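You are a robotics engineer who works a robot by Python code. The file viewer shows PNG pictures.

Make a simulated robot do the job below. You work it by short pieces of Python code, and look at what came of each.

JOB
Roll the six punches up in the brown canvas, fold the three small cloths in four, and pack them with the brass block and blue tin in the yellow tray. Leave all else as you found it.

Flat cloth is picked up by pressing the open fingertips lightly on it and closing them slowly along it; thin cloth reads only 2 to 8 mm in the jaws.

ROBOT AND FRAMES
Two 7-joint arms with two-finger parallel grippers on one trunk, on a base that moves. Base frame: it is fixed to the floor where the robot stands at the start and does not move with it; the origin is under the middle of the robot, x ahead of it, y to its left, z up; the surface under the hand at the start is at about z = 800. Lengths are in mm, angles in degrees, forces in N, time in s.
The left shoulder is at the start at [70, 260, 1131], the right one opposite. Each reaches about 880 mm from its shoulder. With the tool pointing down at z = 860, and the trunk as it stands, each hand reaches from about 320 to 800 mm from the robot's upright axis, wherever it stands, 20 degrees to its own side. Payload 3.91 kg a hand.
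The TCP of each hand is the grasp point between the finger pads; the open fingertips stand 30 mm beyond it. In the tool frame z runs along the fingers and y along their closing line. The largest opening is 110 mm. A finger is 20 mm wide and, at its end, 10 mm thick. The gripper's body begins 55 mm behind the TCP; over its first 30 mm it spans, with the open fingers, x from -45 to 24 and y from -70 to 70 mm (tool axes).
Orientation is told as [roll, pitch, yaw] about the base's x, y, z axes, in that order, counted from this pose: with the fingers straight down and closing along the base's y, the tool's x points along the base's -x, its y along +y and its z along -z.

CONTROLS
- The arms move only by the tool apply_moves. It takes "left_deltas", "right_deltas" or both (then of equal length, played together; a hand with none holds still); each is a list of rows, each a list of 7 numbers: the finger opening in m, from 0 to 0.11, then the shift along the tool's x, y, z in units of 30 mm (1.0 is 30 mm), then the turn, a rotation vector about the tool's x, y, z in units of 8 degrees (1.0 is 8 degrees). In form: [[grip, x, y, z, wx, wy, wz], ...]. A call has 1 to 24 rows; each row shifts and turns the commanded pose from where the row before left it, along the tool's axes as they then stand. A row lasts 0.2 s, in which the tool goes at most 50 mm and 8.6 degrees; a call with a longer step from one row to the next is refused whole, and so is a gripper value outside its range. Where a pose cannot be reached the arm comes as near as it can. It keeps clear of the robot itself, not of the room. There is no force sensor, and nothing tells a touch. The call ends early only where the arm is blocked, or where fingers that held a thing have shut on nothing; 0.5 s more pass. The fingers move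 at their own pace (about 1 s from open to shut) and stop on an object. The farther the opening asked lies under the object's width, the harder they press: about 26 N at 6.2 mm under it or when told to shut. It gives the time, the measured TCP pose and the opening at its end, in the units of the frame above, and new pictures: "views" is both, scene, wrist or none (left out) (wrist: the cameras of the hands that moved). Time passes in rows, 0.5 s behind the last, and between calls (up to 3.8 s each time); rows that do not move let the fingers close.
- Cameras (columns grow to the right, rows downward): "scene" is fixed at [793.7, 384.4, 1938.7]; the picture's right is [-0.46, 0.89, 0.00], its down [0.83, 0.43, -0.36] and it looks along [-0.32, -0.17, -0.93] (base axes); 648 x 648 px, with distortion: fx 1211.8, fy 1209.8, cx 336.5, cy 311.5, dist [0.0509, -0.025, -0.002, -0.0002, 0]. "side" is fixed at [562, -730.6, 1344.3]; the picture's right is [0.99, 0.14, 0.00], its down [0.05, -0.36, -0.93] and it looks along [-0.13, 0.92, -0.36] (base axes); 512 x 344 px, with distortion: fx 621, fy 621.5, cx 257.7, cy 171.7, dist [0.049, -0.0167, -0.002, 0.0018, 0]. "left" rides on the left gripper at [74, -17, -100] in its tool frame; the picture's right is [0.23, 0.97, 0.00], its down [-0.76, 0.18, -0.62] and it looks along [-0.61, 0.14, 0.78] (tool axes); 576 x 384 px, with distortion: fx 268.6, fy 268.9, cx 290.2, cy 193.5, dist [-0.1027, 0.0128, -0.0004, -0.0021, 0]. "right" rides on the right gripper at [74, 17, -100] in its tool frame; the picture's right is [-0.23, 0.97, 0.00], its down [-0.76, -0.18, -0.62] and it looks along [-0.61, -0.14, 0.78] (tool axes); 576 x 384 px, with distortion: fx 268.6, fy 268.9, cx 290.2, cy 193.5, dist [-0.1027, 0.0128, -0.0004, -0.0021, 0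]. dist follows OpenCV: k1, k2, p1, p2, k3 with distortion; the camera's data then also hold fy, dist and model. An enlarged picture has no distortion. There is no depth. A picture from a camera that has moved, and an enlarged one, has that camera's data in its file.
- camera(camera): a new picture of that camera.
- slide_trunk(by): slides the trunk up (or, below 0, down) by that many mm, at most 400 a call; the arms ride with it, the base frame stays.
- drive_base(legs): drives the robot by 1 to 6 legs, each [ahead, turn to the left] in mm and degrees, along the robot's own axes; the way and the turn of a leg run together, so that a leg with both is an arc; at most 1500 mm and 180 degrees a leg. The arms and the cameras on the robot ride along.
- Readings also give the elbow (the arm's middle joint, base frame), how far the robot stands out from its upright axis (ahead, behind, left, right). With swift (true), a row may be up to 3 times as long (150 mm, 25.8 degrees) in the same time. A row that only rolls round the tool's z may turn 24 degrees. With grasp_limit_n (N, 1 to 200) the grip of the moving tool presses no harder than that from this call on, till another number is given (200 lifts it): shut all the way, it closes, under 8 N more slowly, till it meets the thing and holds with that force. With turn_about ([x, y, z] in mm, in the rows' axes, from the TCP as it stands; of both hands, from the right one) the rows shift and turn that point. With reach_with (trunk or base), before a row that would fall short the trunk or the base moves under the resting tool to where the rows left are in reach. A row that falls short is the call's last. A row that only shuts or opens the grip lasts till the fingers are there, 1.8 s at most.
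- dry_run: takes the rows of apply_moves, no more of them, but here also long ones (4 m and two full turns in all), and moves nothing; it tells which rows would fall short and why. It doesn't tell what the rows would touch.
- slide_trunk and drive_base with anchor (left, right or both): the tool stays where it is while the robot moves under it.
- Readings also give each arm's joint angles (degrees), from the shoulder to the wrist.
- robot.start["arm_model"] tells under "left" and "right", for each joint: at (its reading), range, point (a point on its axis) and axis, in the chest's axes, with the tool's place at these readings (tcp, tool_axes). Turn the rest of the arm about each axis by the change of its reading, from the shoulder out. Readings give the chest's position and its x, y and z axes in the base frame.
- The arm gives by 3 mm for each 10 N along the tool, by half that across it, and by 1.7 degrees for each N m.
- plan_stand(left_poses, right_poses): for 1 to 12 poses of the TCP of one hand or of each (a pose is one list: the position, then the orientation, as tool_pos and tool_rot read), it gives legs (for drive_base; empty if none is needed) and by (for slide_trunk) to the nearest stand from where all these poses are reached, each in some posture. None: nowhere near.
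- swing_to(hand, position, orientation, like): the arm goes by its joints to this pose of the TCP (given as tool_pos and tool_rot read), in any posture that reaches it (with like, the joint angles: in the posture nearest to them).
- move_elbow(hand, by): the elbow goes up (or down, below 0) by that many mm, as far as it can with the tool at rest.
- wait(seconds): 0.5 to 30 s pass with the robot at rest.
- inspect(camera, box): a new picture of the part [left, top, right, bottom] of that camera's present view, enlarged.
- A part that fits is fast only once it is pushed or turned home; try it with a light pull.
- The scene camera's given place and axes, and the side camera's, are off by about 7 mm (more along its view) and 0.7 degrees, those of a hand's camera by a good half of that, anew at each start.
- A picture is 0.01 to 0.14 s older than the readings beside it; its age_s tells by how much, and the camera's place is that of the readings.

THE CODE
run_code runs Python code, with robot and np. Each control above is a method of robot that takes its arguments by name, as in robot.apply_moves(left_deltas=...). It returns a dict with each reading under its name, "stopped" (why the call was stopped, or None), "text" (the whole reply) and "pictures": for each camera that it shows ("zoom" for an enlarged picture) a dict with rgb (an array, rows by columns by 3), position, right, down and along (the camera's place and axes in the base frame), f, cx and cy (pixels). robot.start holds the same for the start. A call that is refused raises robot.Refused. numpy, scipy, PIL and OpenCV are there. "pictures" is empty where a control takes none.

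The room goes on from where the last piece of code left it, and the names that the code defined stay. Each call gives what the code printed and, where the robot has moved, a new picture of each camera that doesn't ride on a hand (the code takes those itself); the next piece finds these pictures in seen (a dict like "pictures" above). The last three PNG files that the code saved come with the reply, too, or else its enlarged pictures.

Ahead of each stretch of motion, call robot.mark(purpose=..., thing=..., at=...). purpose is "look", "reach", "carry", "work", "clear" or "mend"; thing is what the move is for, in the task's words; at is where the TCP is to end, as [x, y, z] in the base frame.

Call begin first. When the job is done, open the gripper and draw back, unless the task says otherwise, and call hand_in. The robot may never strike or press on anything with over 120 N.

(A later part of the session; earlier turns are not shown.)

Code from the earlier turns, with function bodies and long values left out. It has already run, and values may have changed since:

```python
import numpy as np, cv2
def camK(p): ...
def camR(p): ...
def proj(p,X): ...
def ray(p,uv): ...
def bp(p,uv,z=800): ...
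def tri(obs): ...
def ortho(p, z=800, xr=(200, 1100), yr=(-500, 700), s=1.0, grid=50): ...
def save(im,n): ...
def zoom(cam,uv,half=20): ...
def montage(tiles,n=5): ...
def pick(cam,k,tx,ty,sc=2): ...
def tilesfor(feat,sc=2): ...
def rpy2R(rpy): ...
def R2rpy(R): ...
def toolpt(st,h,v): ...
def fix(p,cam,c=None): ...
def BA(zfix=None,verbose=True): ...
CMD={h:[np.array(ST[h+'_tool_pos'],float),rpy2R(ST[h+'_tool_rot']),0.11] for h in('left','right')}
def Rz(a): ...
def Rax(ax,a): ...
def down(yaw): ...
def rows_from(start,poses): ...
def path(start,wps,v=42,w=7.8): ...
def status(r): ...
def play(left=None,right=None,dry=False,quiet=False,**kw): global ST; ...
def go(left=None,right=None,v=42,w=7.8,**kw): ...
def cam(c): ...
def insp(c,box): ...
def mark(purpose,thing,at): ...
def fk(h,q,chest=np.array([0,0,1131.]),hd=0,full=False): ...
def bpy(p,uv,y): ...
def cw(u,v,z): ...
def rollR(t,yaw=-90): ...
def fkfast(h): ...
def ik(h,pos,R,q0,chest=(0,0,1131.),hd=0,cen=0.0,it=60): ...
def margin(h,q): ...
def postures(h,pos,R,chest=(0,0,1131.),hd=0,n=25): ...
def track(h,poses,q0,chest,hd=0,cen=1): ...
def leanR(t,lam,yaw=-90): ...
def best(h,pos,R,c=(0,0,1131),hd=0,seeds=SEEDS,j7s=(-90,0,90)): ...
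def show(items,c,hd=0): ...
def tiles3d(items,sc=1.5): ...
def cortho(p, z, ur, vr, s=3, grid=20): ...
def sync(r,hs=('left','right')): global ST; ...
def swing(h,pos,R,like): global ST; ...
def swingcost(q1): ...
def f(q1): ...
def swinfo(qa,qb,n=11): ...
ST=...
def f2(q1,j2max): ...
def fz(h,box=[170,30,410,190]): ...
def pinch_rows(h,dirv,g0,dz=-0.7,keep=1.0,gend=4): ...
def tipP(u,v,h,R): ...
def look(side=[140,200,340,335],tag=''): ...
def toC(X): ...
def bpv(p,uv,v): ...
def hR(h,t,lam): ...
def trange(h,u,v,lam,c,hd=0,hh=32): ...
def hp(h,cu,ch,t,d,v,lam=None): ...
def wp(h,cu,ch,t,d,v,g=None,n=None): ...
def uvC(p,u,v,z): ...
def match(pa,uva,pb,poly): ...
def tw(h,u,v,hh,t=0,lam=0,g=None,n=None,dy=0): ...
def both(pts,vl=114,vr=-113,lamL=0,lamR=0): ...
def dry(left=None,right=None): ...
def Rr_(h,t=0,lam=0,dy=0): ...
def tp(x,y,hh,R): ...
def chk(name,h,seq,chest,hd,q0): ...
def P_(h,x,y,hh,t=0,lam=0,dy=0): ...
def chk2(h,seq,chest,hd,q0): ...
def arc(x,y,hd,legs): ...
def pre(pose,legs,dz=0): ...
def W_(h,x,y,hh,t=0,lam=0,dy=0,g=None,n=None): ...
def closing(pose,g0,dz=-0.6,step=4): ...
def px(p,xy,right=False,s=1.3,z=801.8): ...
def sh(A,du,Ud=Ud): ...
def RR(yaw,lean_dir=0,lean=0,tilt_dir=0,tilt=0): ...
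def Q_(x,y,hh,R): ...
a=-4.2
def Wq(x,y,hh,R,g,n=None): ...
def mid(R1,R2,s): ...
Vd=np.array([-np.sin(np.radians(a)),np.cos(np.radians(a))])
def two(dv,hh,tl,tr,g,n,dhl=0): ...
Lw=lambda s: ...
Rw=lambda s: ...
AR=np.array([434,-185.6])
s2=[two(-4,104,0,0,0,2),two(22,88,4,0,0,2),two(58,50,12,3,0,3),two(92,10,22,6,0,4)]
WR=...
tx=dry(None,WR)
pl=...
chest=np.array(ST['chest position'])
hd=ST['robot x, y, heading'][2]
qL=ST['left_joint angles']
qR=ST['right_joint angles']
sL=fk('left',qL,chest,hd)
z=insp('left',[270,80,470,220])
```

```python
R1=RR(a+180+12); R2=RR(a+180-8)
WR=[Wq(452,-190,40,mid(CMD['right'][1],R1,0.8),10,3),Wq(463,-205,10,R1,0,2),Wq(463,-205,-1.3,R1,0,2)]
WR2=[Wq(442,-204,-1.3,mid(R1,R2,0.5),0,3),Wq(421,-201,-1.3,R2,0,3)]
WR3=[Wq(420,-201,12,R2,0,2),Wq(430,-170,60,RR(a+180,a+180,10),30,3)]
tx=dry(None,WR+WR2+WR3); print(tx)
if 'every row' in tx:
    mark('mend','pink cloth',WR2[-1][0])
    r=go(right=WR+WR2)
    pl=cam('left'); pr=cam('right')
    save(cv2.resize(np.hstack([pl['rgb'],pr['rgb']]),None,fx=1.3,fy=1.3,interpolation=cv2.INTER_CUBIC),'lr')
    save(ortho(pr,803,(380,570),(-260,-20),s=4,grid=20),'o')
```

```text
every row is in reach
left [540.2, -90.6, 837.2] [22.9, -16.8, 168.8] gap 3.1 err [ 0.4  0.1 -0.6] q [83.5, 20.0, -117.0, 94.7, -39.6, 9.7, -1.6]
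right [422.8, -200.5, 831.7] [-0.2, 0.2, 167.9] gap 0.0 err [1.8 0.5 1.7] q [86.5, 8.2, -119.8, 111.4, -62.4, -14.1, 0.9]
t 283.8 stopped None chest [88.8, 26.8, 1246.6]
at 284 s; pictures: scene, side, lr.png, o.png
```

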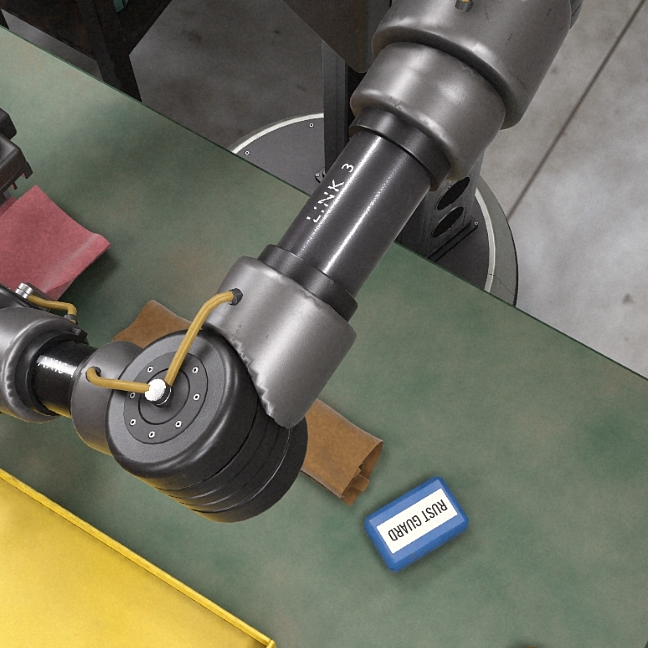

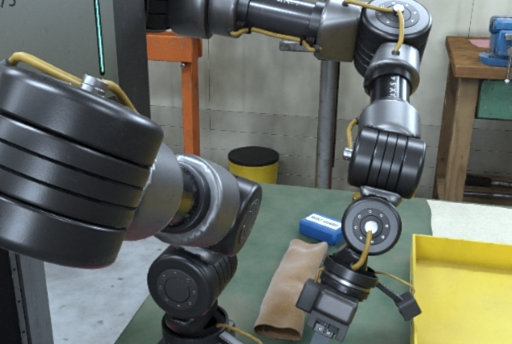

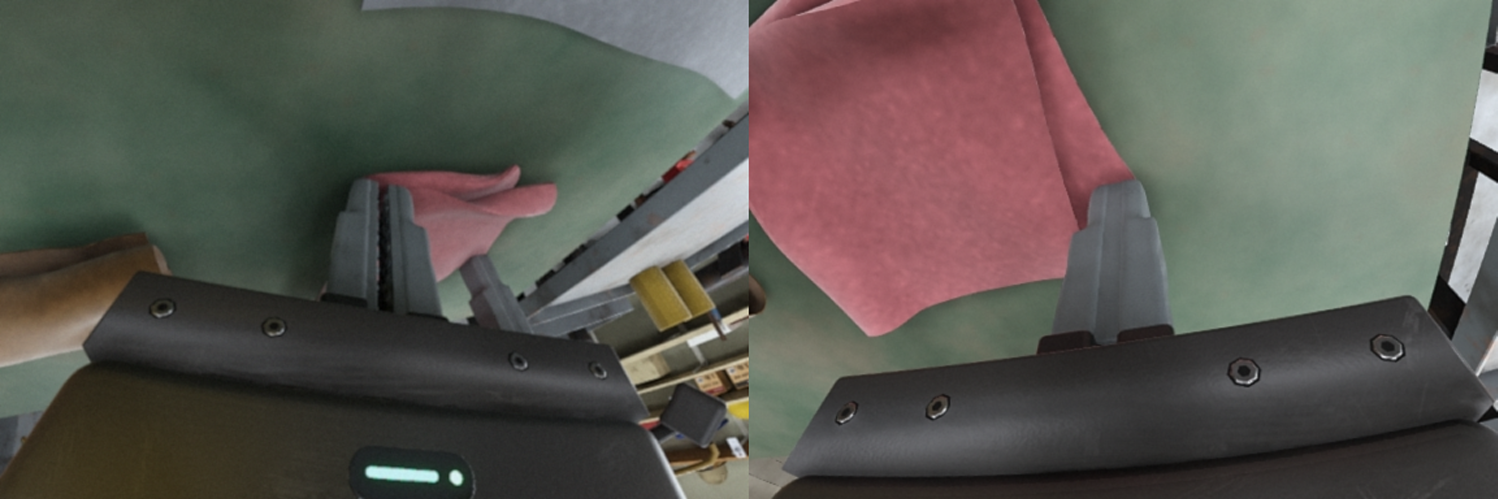

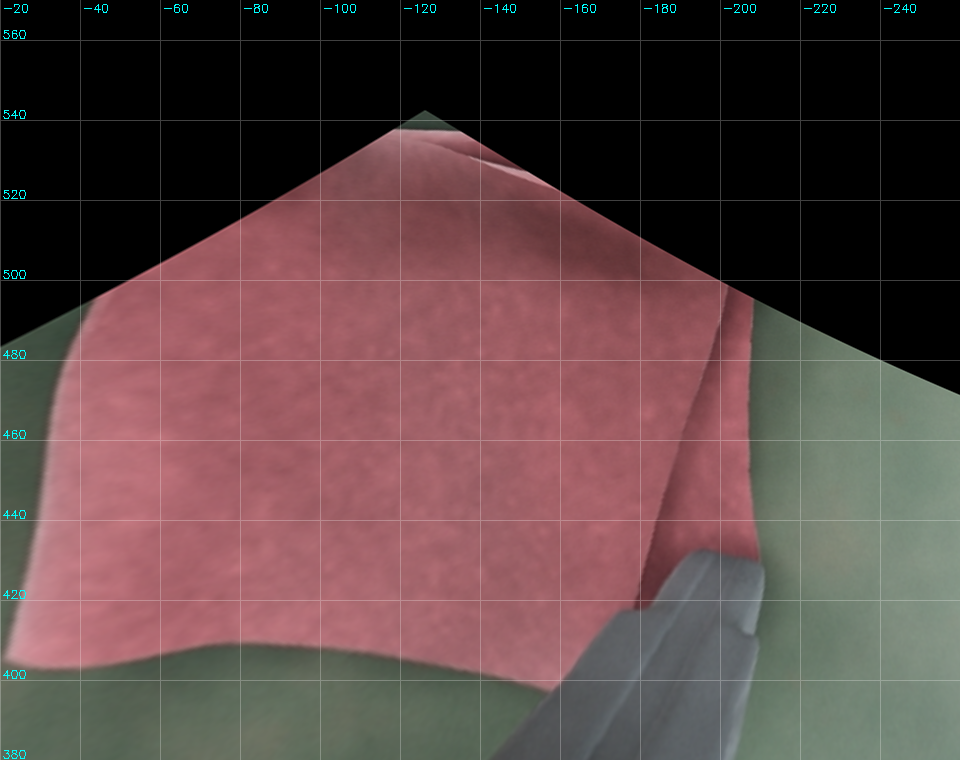

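```python
Rl=RR(a+180-8,a,14); Rr1=RR(a+90)
WL=[two(103,13,18,0,28,2)[0],two(108,24,10,0,36,1)[0],Wq(520,-150,62,Rl,44,3)]
WR=[Wq(421,-202,14,R2,0,2),Wq(425,-265,55,mid(R2,Rr1,0.4),40,4),Wq(440,-310,70,Rr1,84,6)]
tx=dry(WL,WR); print(tx)
if 'every row' in tx:
    mark('mend','pink cloth',WL[-1][0])
    r=go(left=WL,right=WR)
    pl=cam('left'); pr=cam('right')
    save(cv2.resize(np.hstack([pl['rgb'],pr['rgb']]),None,fx=1.3,fy=1.3,interpolation=cv2.INTER_CUBIC),'lr')
    save(np.hstack([ortho(pl,806,(370,570),(-240,-20),s=3,grid=20),ortho(pr,806,(370,570),(-240,-20),s=3,grid=20)]),'o')
    z=insp('right',[150,150,330,270]); save(cv2.resize(z['rgb'],None,fx=2,fy=2,interpolation=cv2.INTER_CUBIC),'s')
```

```text
every row is in reach
left [527.9, -151.2, 891.4] [1.8, -13.9, 167.6] gap 44.5 err [ 0.7 -0.7 -1. ] q [93.5, -2.4, -118.3, 82.2, -59.0, 20.8, 6.0]
right [441.1, -310.3, 900.1] [0.0, -0.1, 85.4] gap 83.6 err [ 1.1 -0.3 -1.2] q [93.3, 25.3, -113.6, 113.4, -68.3, -5.9, 69.1]
t 287.0 stopped None chest [89.0, 26.4, 1247.6]
at 287 s; pictures: scene, side, lr.png, o.png, s.png
```

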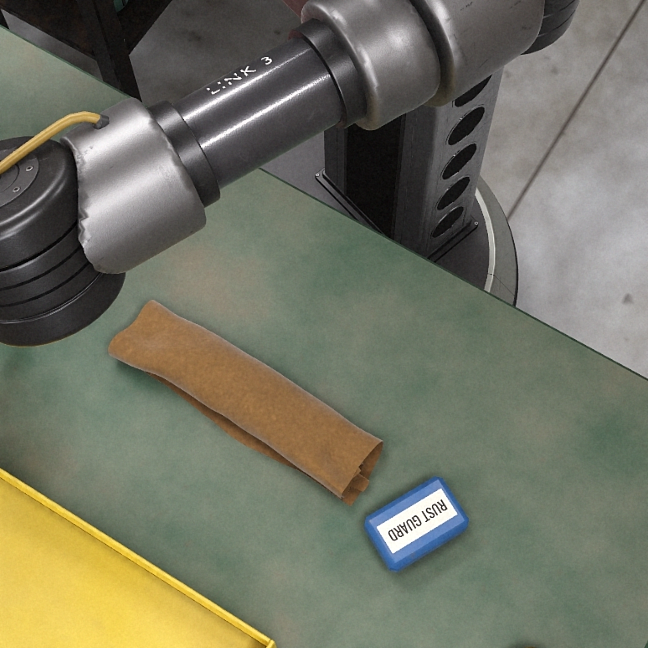

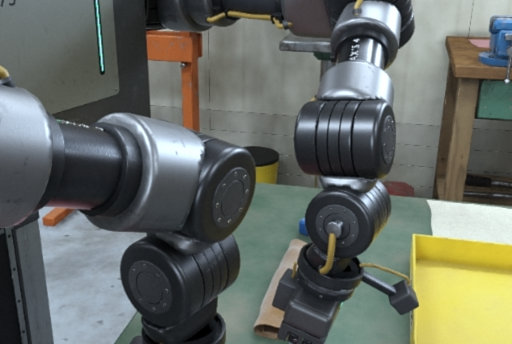

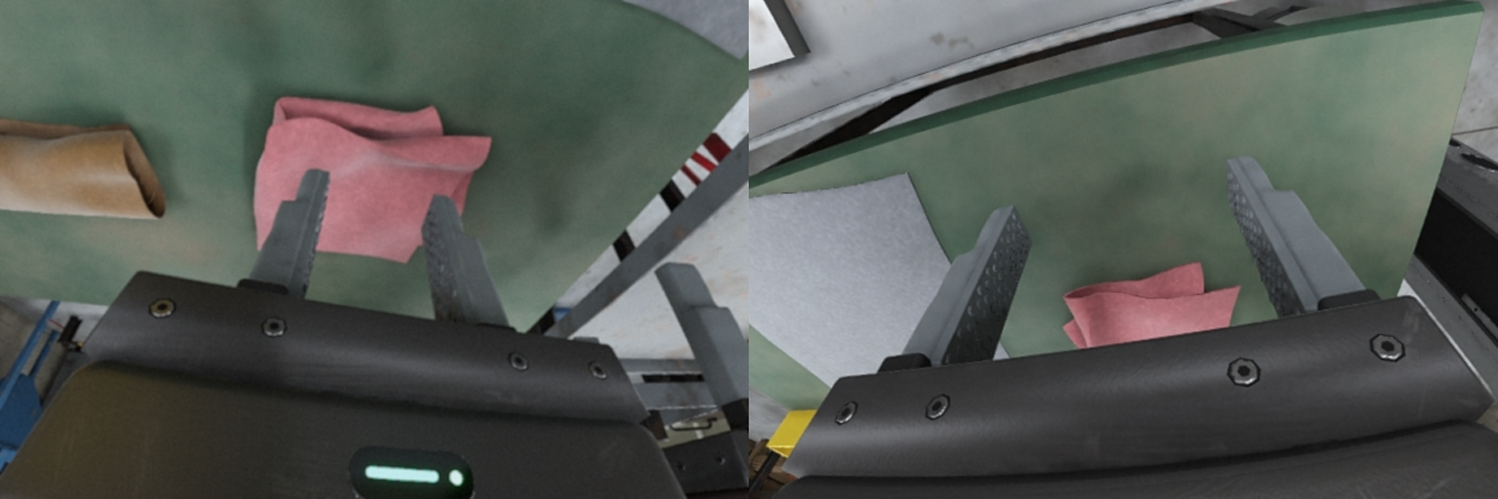

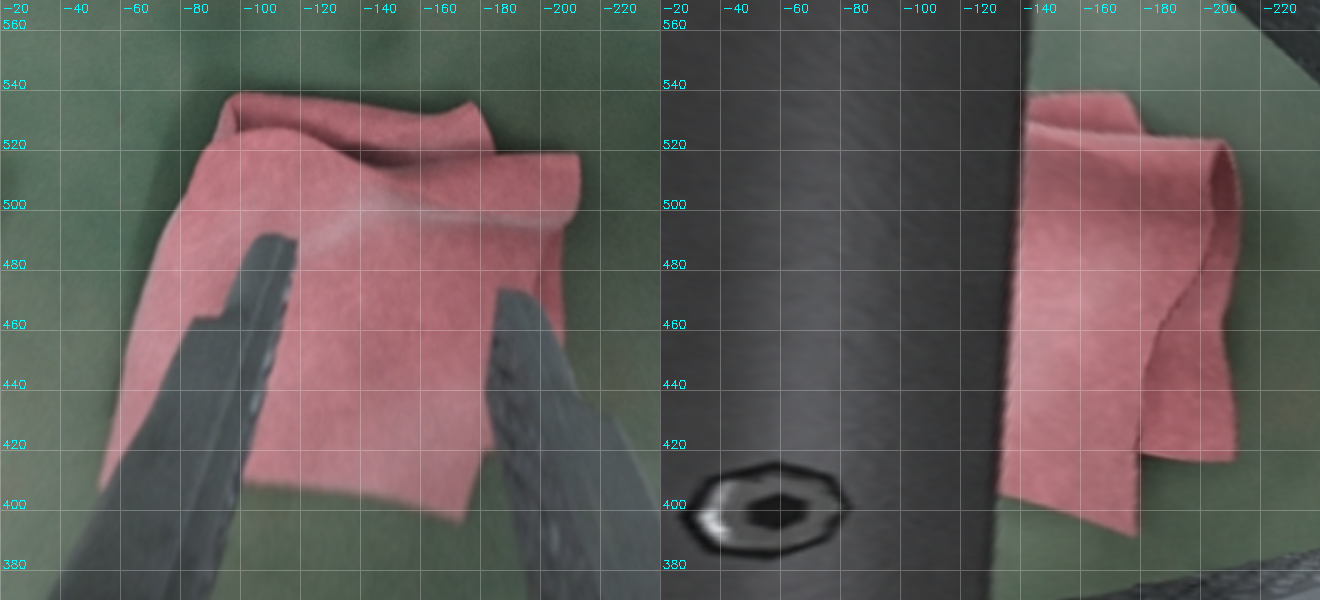

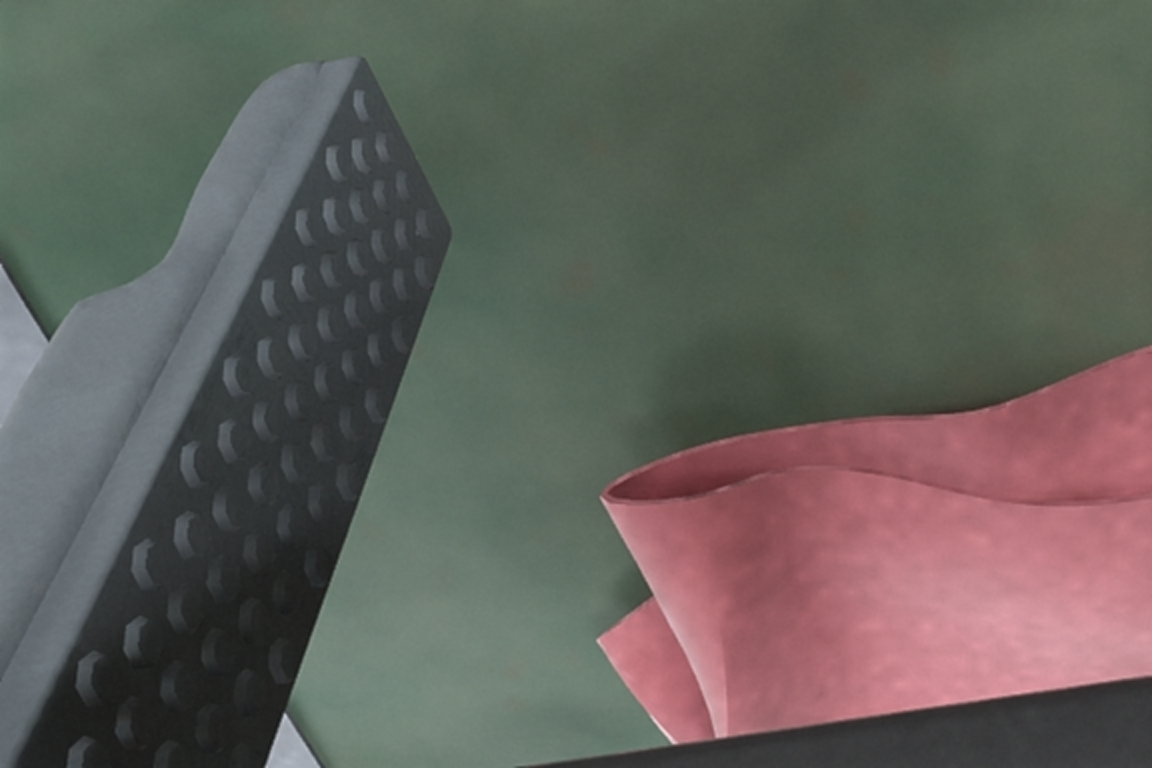

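```python
NR=tri([(pl,(405/1.3,263/1.3)),(pr,(1240/1.3-576,286/1.3))]); print('NR',NR)
print('FR',px(pr,(1201,263),True))
z1=insp('right',[240,185,400,265]); z2=insp('left',[180,60,400,215])
save(cv2.resize(z1['rgb'],None,fx=2,fy=2,interpolation=cv2.INTER_CUBIC),'s')
save(cv2.resize(z2['rgb'],None,fx=2,fy=2,interpolation=cv2.INTER_CUBIC),'f')
```

```text
NR (array([ 390.78447541, -173.83075707,  802.43959157]), [np.float64(0.0), np.float64(0.0)])
FR [ 415.6 -205.6]
at 287 s; pictures: s.png, f.png
```

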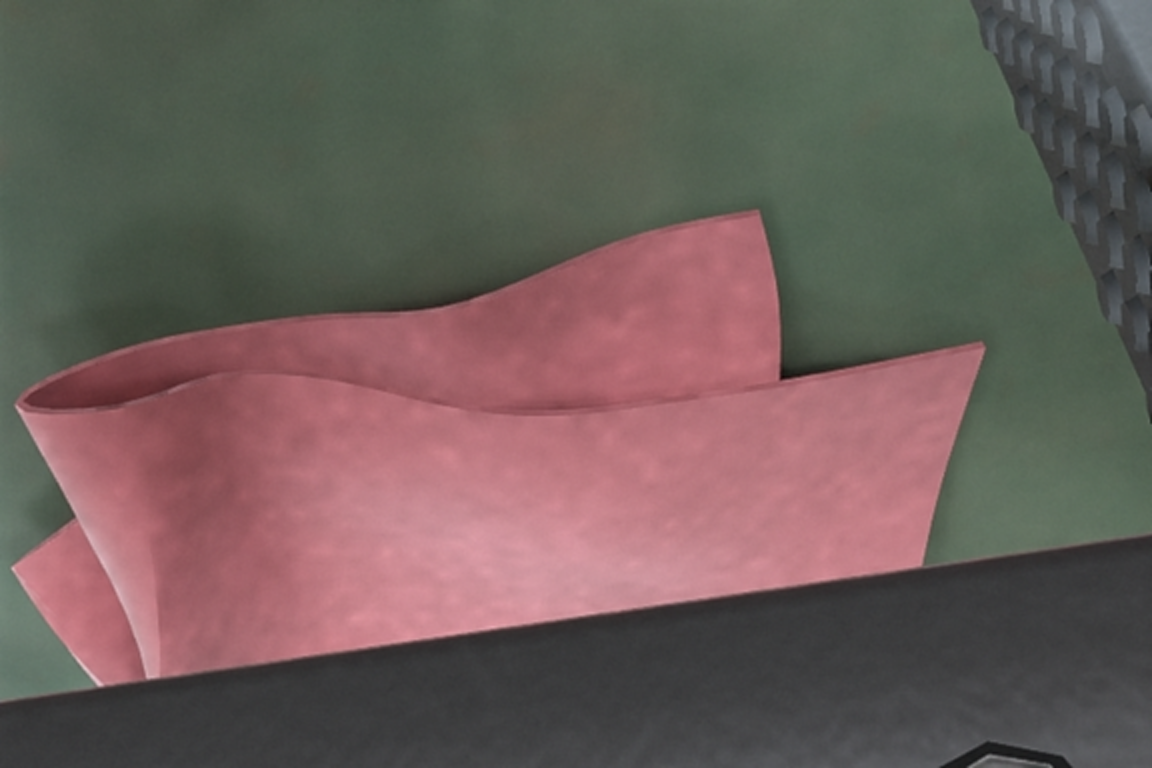

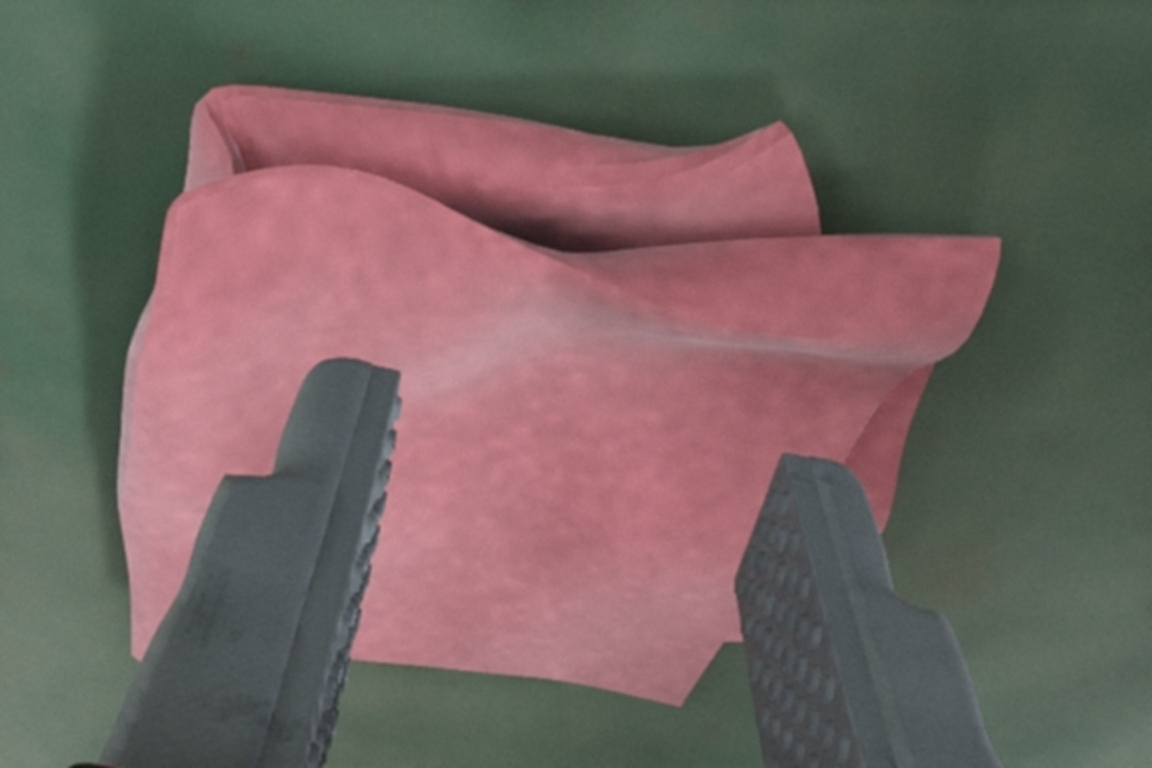

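```python
Rl1=RR(-94,176,1.5)
WL=[Wq(450,-160,40,mid(CMD['left'][1],Rl1,0.7),43,8),Wq(425,-163.5,12,Rl1,43,3),Wq(425,-163.5,-0.5,Rl1,43,2)]
WR=[Wq(440,-318,60,RR(86,-94,10),44,6)]
tx=dry(WL,WR); print(tx)
if 'every row' in tx:
    mark('mend','pink cloth',WL[-1][0])
    L=path(CMD['left'],WL); Rr=path(CMD['right'],WR)
    keepC=CMD['left']; CMD['left']=L[-1]
    L+=pinch_rows('left',-np.array([np.cos(np.radians(-4)),np.sin(np.radians(-4)),0]),43); CMD['left']=keepC
    r=play(L,Rr)
    pl=cam('left'); pr=cam('right')
    save(cv2.resize(np.hstack([pl['rgb'],pr['rgb']]),None,fx=1.3,fy=1.3,interpolation=cv2.INTER_CUBIC),'lr')
```

```text
every row is in reach
!! time: 293.5
left_tool_pos: [410.3, -163.0, 835.1]
left_tool_rot: [1.8, -0.3, -93.5]
left_finger_gap: 10.5
left_joint angles: [81.6, -12.3, -111.9, 96.1, -71.7, -11.9, 126.8]
left_elbow: [542.0, 8.0, 1182.0]
right_tool_pos: [440.3, -323.4, 889.9]
right_tool_rot: [-0.2, -9.9, 85.9]
right_finger_gap: 43.9
right_joint angles: [90.4, 33.5, -111.7, 111.3, -61.2, -2.3, 57.9]
right_elbow: [295.0, -536.0, 1237.0]
left joints allow a turn about the tool's z of: [310.0, -50.0]
right joints allow a turn about the tool's z of: [110.0, -230.0]
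trunk travel left (down, up): [-757.0, 183.0]
robot x, y, heading: [88.8, 30.4, -21.8]
stands out: [530.0, 280.0, 330.0, 520.0]
chest position: [89.0, 26.1, 1246.5]
chest axes: [[0.9278, -0.373, -0.0003], [0.373, 0.9278, 0.0003], [0.0002, -0.0004, 1.0]]
stopped in row 24 (left hand): the held thing left the tool; the commanded pose is now the measured one
Traceback (most recent call last):
  File "code138", line 10, in <module>
    r=play(L,Rr)
  File "code7", line 56, in play
    raise Exception('stopped/short')
Exception: stopped/short
at 294 s; pictures: scene, side
```

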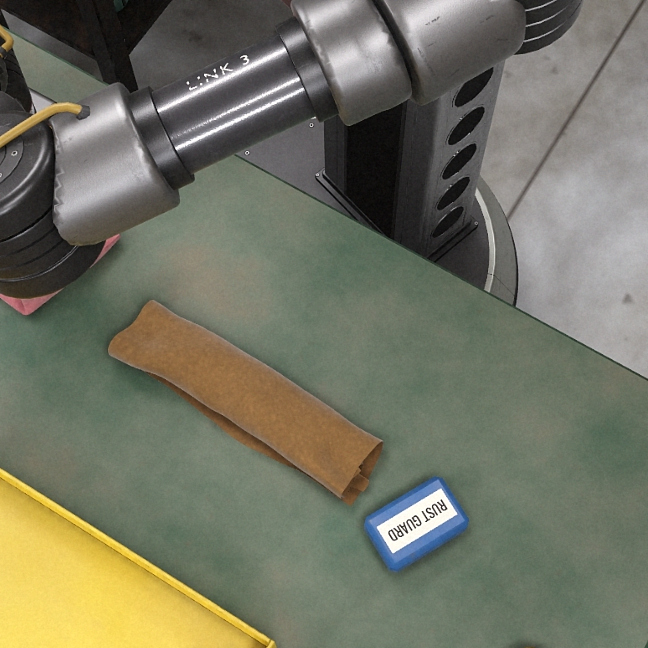

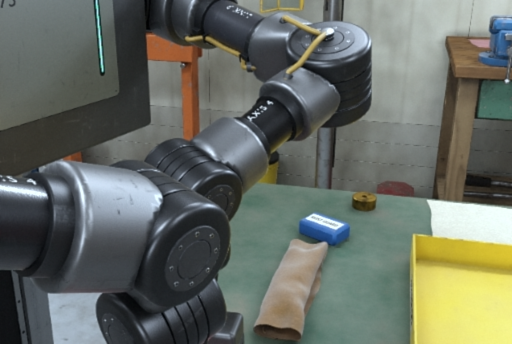

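```python
pl=cam('left'); pr=cam('right')
save(cv2.resize(np.hstack([pl['rgb'],pr['rgb']]),None,fx=1.3,fy=1.3,interpolation=cv2.INTER_CUBIC),'lr')
save(cv2.resize(fz('left',[190,70,400,230]),None,fx=1.8,fy=1.8,interpolation=cv2.INTER_CUBIC),'f')
save(cv2.resize(fz('right',[190,140,420,270]),None,fx=1.8,fy=1.8,interpolation=cv2.INTER_CUBIC),'s')
print(CMD)
```

```text
{'left': [array([ 410.3, -163. ,  835.1]), array([[ 0.0610477 ,  0.99765232,  0.03103268],
       [ 0.99812112, -0.06085426, -0.0071412 ],
       [-0.00523596,  0.03141033, -0.99949286]]), np.float64(0.011)], 'right': [array([ 440.3, -323.4,  889.9]), array([[-0.0704328 , -0.9973918 ,  0.01577413],
       [-0.98258822,  0.07209562,  0.17123848],
       [-0.1719291 , -0.00343867, -0.98510332]]), np.float64(0.044)]}
at 294 s; pictures: lr.png, f.png, s.png
```

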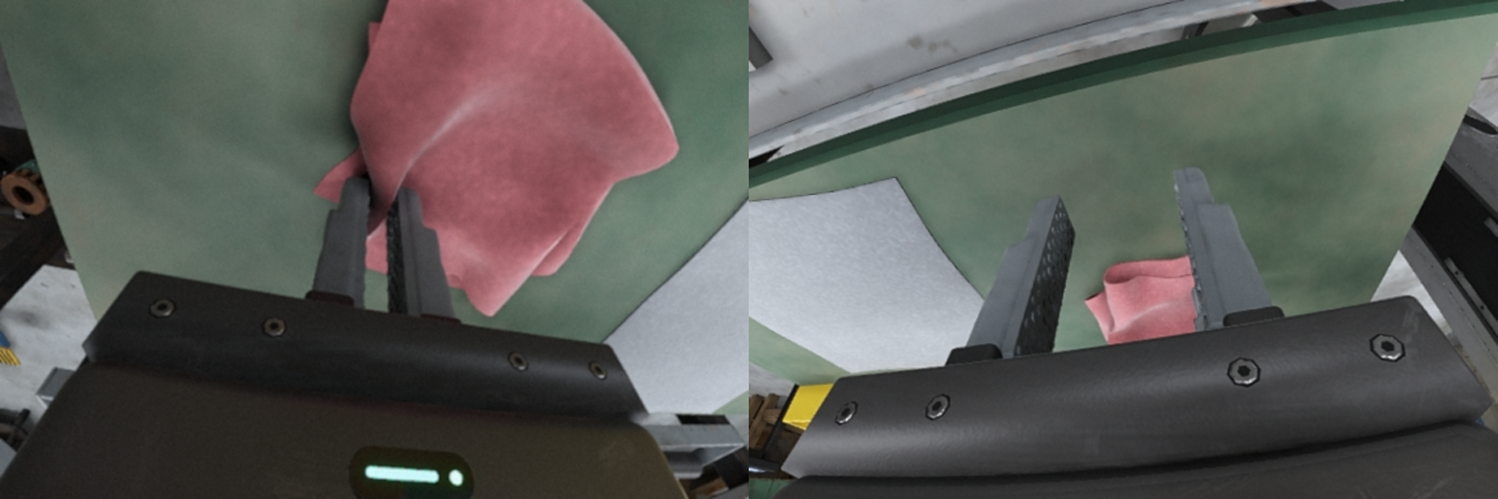

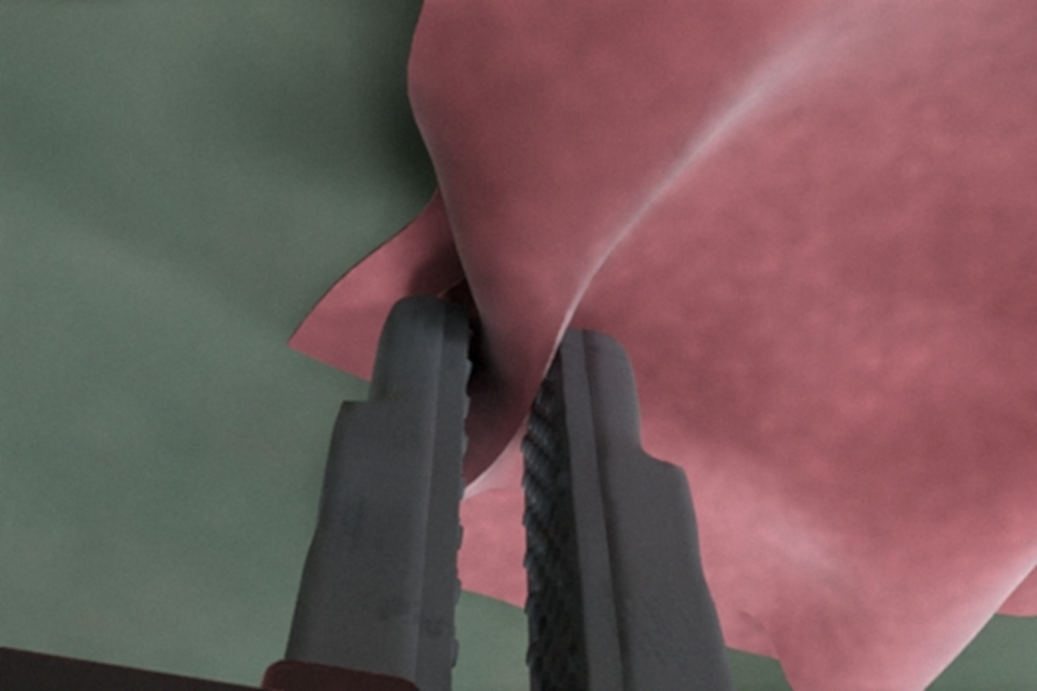

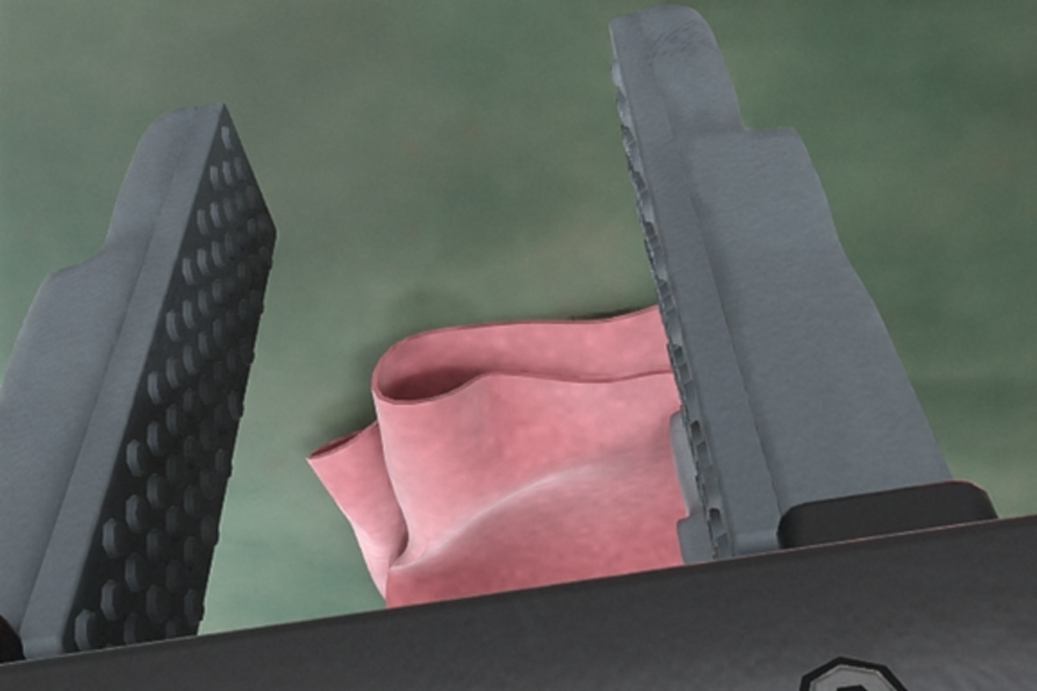

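```python
print(px(pl,(315,192)),px(pl,(366,268)))
p,R,_=CMD['left']
mark('mend','pink cloth',tp(430,-110,55,R))
r=play([[p+[-1.5,0,-2],R,0.005],[p+[-3,0,-2.5],R,0],[p+[-3,0,-2.5],R,0],[p+[-3,0,-2.5],R,0]],None)
Rl2=RR(-120)
if r['left_finger_gap']>1:
    r=go(left=[Wq(410,-158,20,mid(R,Rl2,0.2),0,2),Wq(432,-112,60,Rl2,0,4)])
pl=cam('left'); pr=cam('right')
save(cv2.resize(np.hstack([pl['rgb'],pr['rgb']]),None,fx=1.3,fy=1.3,interpolation=cv2.INTER_CUBIC),'lr')
save(cv2.resize(fz('left',[150,30,470,260]),None,fx=1.8,fy=1.8,interpolation=cv2.INTER_CUBIC),'f')
save(cv2.resize(fz('right',[190,140,420,270]),None,fx=1.8,fy=1.8,interpolation=cv2.INTER_CUBIC),'s')
```

```text
[ 382.4 -164.3] [ 411.9 -206.2]
left [408.3, -163.6, 834.6] [1.8, -0.2, -93.6] gap 4.8 err [ 1.  -0.6  2. ] q [81.4, -12.7, -111.9, 95.7, -71.9, -11.9, 126.8]
right [440.0, -322.9, 890.1] [-0.2, -9.9, 85.9] gap 43.9 err [-0.3  0.5  0.2] q [90.3, 33.5, -111.7, 111.2, -61.1, -2.4, 57.8]
t 294.6 stopped None chest [88.6, 26.7, 1246.7]
left [432.3, -112.4, 890.6] [-0.3, -0.1, -120.0] gap 4.8 err [ 0.3 -0.4 -0.7] q [92.4, -4.7, -113.1, 110.7, -67.1, -5.6, 105.6]
right [440.6, -322.9, 890.0] [-0.2, -9.9, 85.9] gap 43.9 err [0.3 0.5 0.1] q [90.3, 33.5, -111.7, 111.2, -61.1, -2.4, 57.8]
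t 296.3 stopped None chest [89.3, 26.7, 1247.0]
at 296 s; pictures: scene, side, lr.png, f.png, s.png
```

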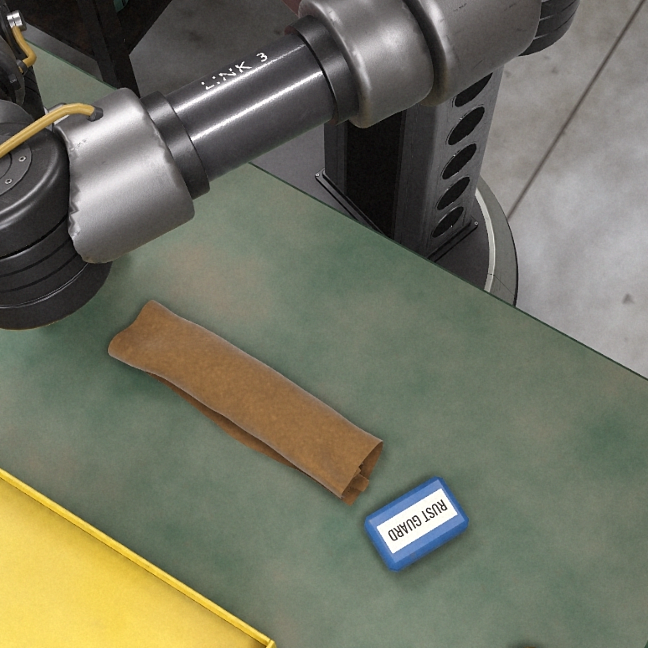

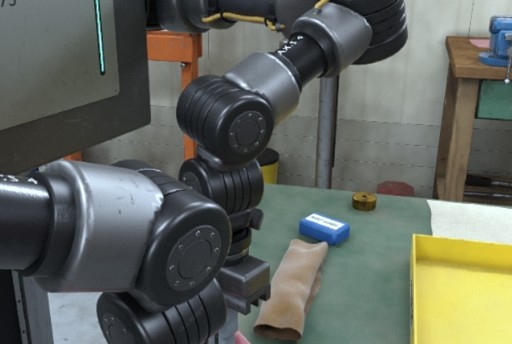

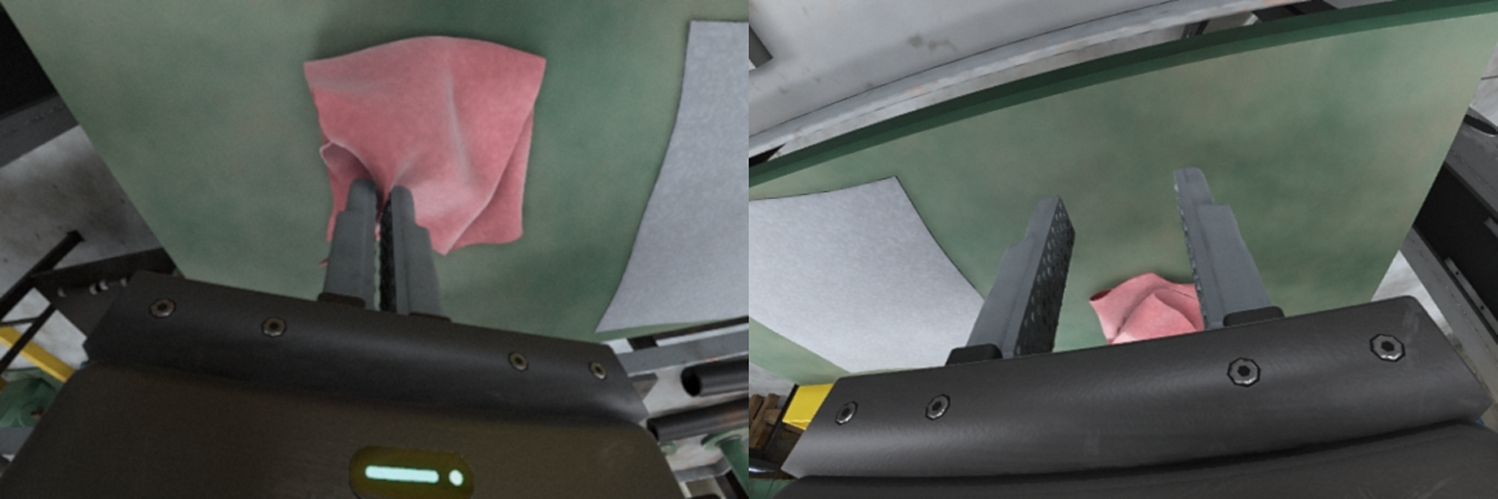

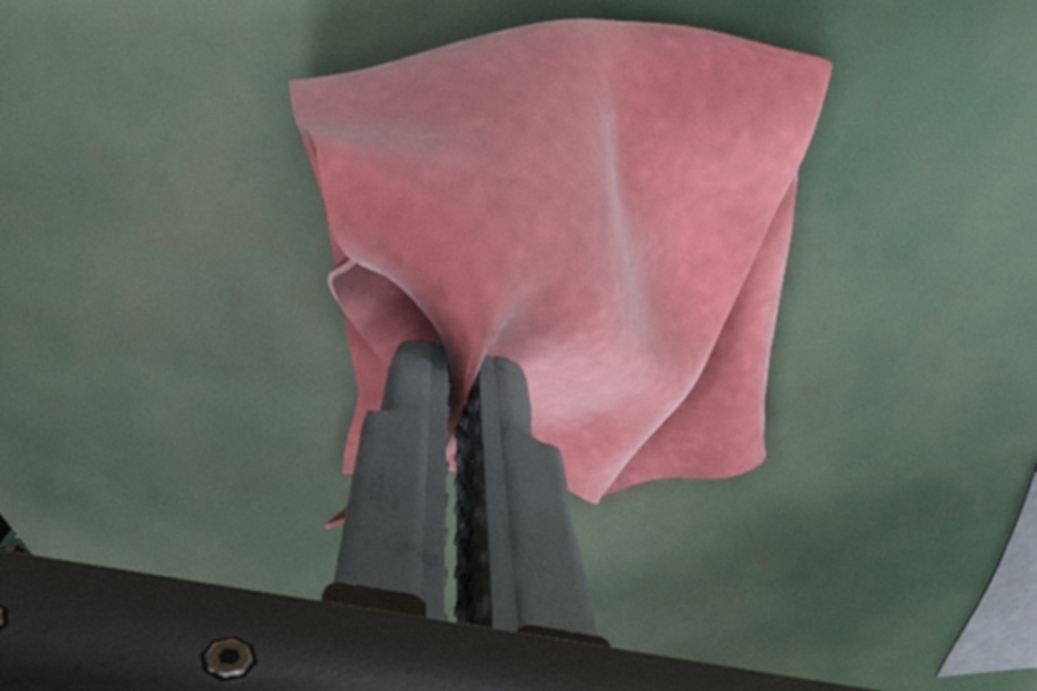

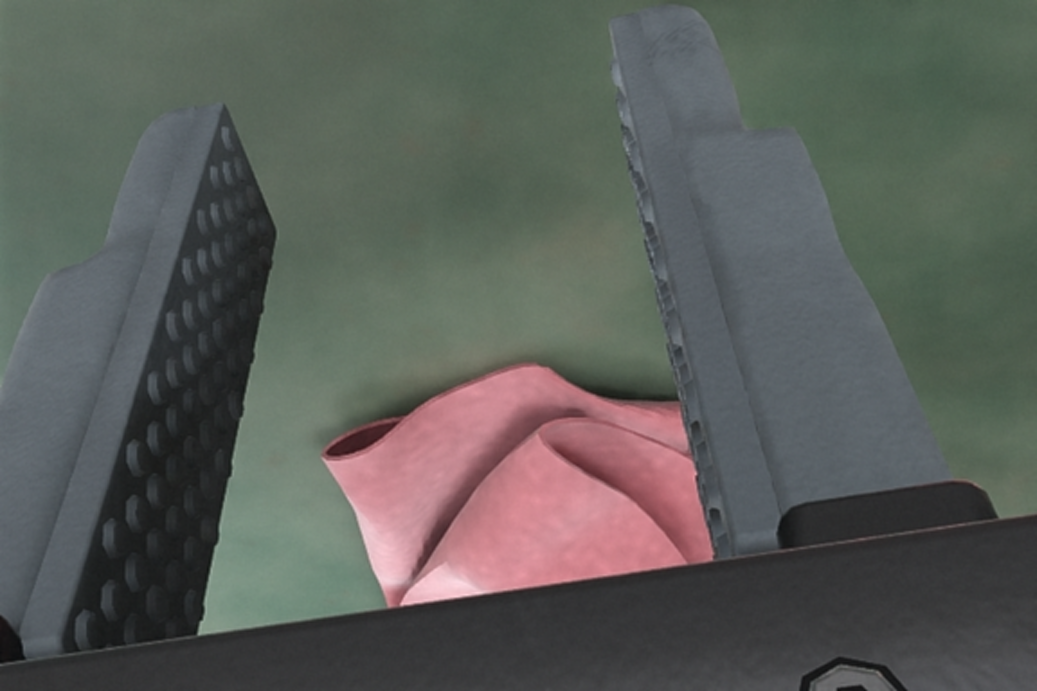

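```python
Rl3=RR(-184)
WL=[Wq(428,-70,92,mid(CMD['left'][1],Rl3,0.55),0,5),Wq(418,-15,88,Rl3,0,4)]
WR=[Wq(445,-300,60,RR(86,-94,8),60,4),Wq(465,-190,40,RR(86,-94,4),70,5)]
tx=dry(WL,WR); print(tx)
if 'every row' in tx:
    mark('mend','pink cloth',WL[-1][0])
    r=go(left=WL,right=WR)
    pl=cam('left'); pr=cam('right')
    save(cv2.resize(np.hstack([pl['rgb'],pr['rgb']]),None,fx=1.3,fy=1.3,interpolation=cv2.INTER_CUBIC),'lr')
    save(ortho(pr,803,(370,570),(-240,20),s=3.5,grid=20),'o')
    z=insp('side',[150,240,330,344]); save(cv2.resize(z['rgb'],None,fx=2,fy=2,interpolation=cv2.INTER_CUBIC),'s')
```

```text
every row is in reach
left [418.2, -15.3, 918.4] [0.1, -0.1, 175.9] gap 4.4 err [ 0.2 -0.3 -0.9] q [97.6, 3.4, -115.9, 133.3, -65.7, -11.3, 53.5]
right [464.1, -191.6, 870.8] [0.0, -4.2, 85.8] gap 71.1 err [-0.8  0.5 -0.4] q [87.5, 10.3, -110.8, 106.7, -66.1, -7.5, 77.1]
t 299.3 stopped None chest [88.8, 26.2, 1246.7]
at 299 s; pictures: scene, side, lr.png, o.png, s.png
```

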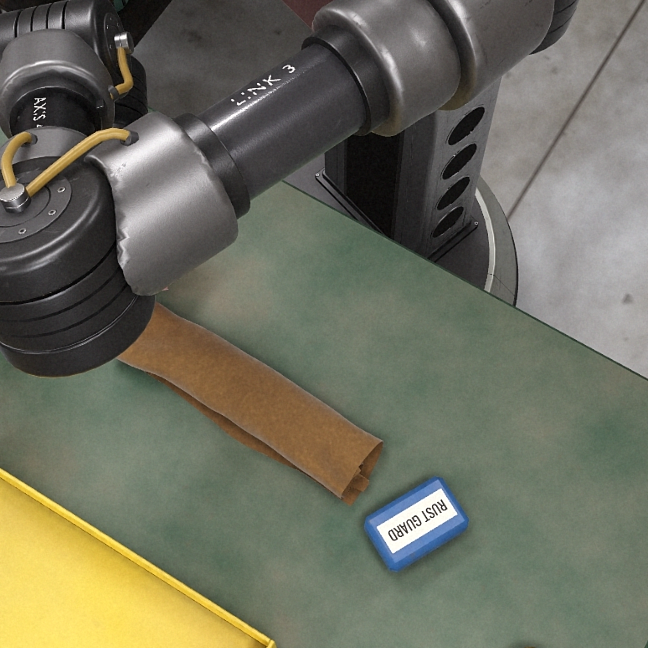

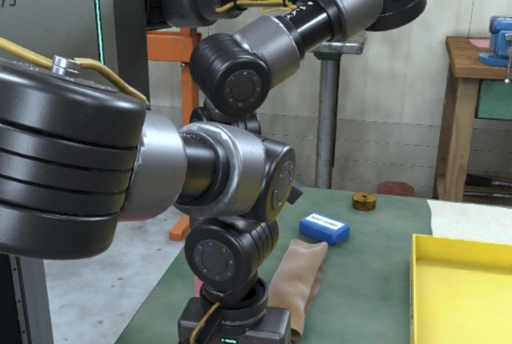

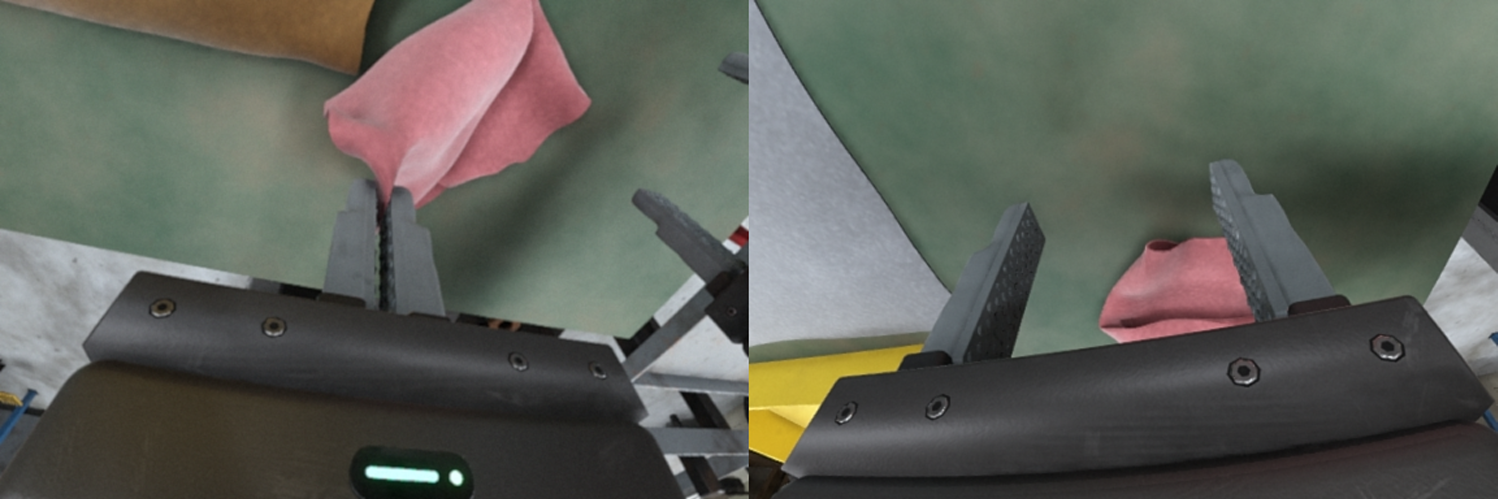

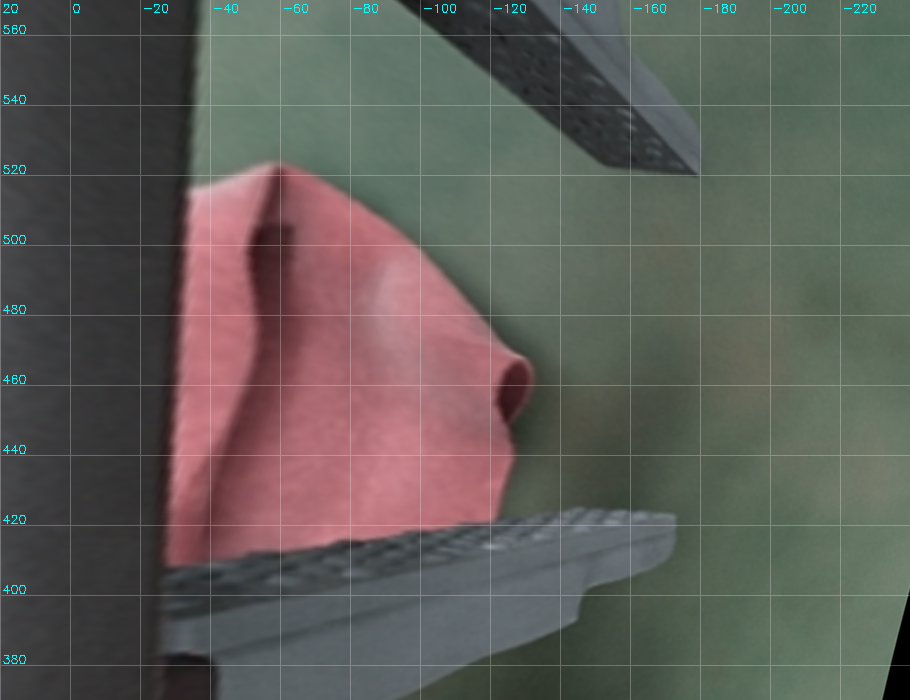

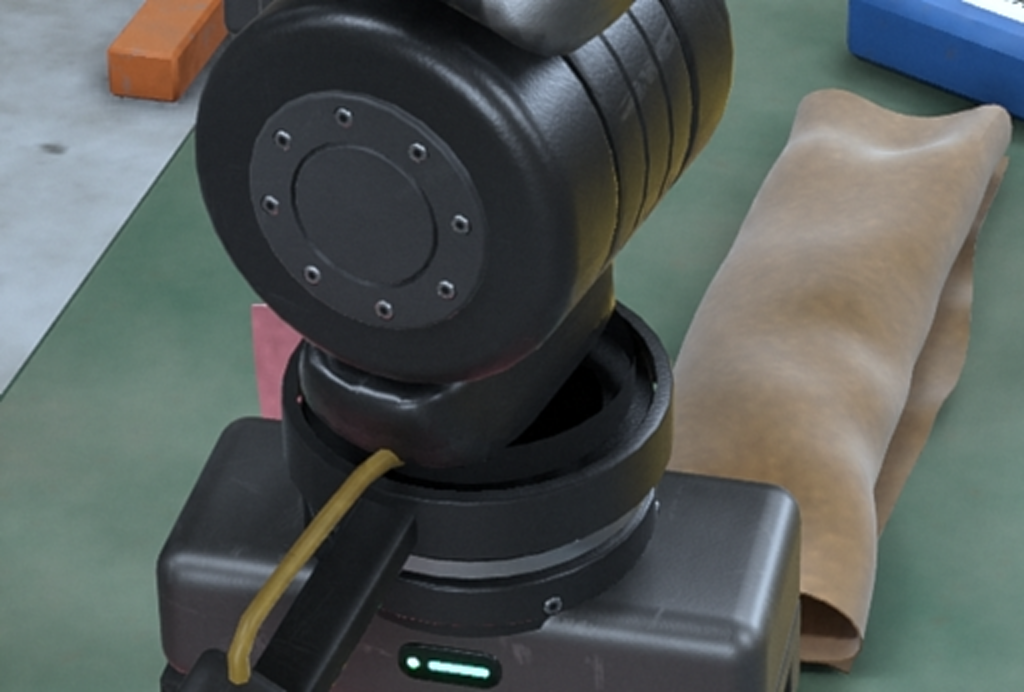

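```python
z2=insp('left',[220,0,480,190]); z1=insp('right',[250,160,410,270])
save(cv2.resize(z2['rgb'],None,fx=2.2,fy=2.2,interpolation=cv2.INTER_CUBIC),'f')
save(cv2.resize(z1['rgb'],None,fx=2,fy=2,interpolation=cv2.INTER_CUBIC),'s')
save(ortho(pl,803,(340,570),(-200,60),s=3.5,grid=20),'o')
```

```text
at 299 s; pictures: f.png, s.png, o.png
```

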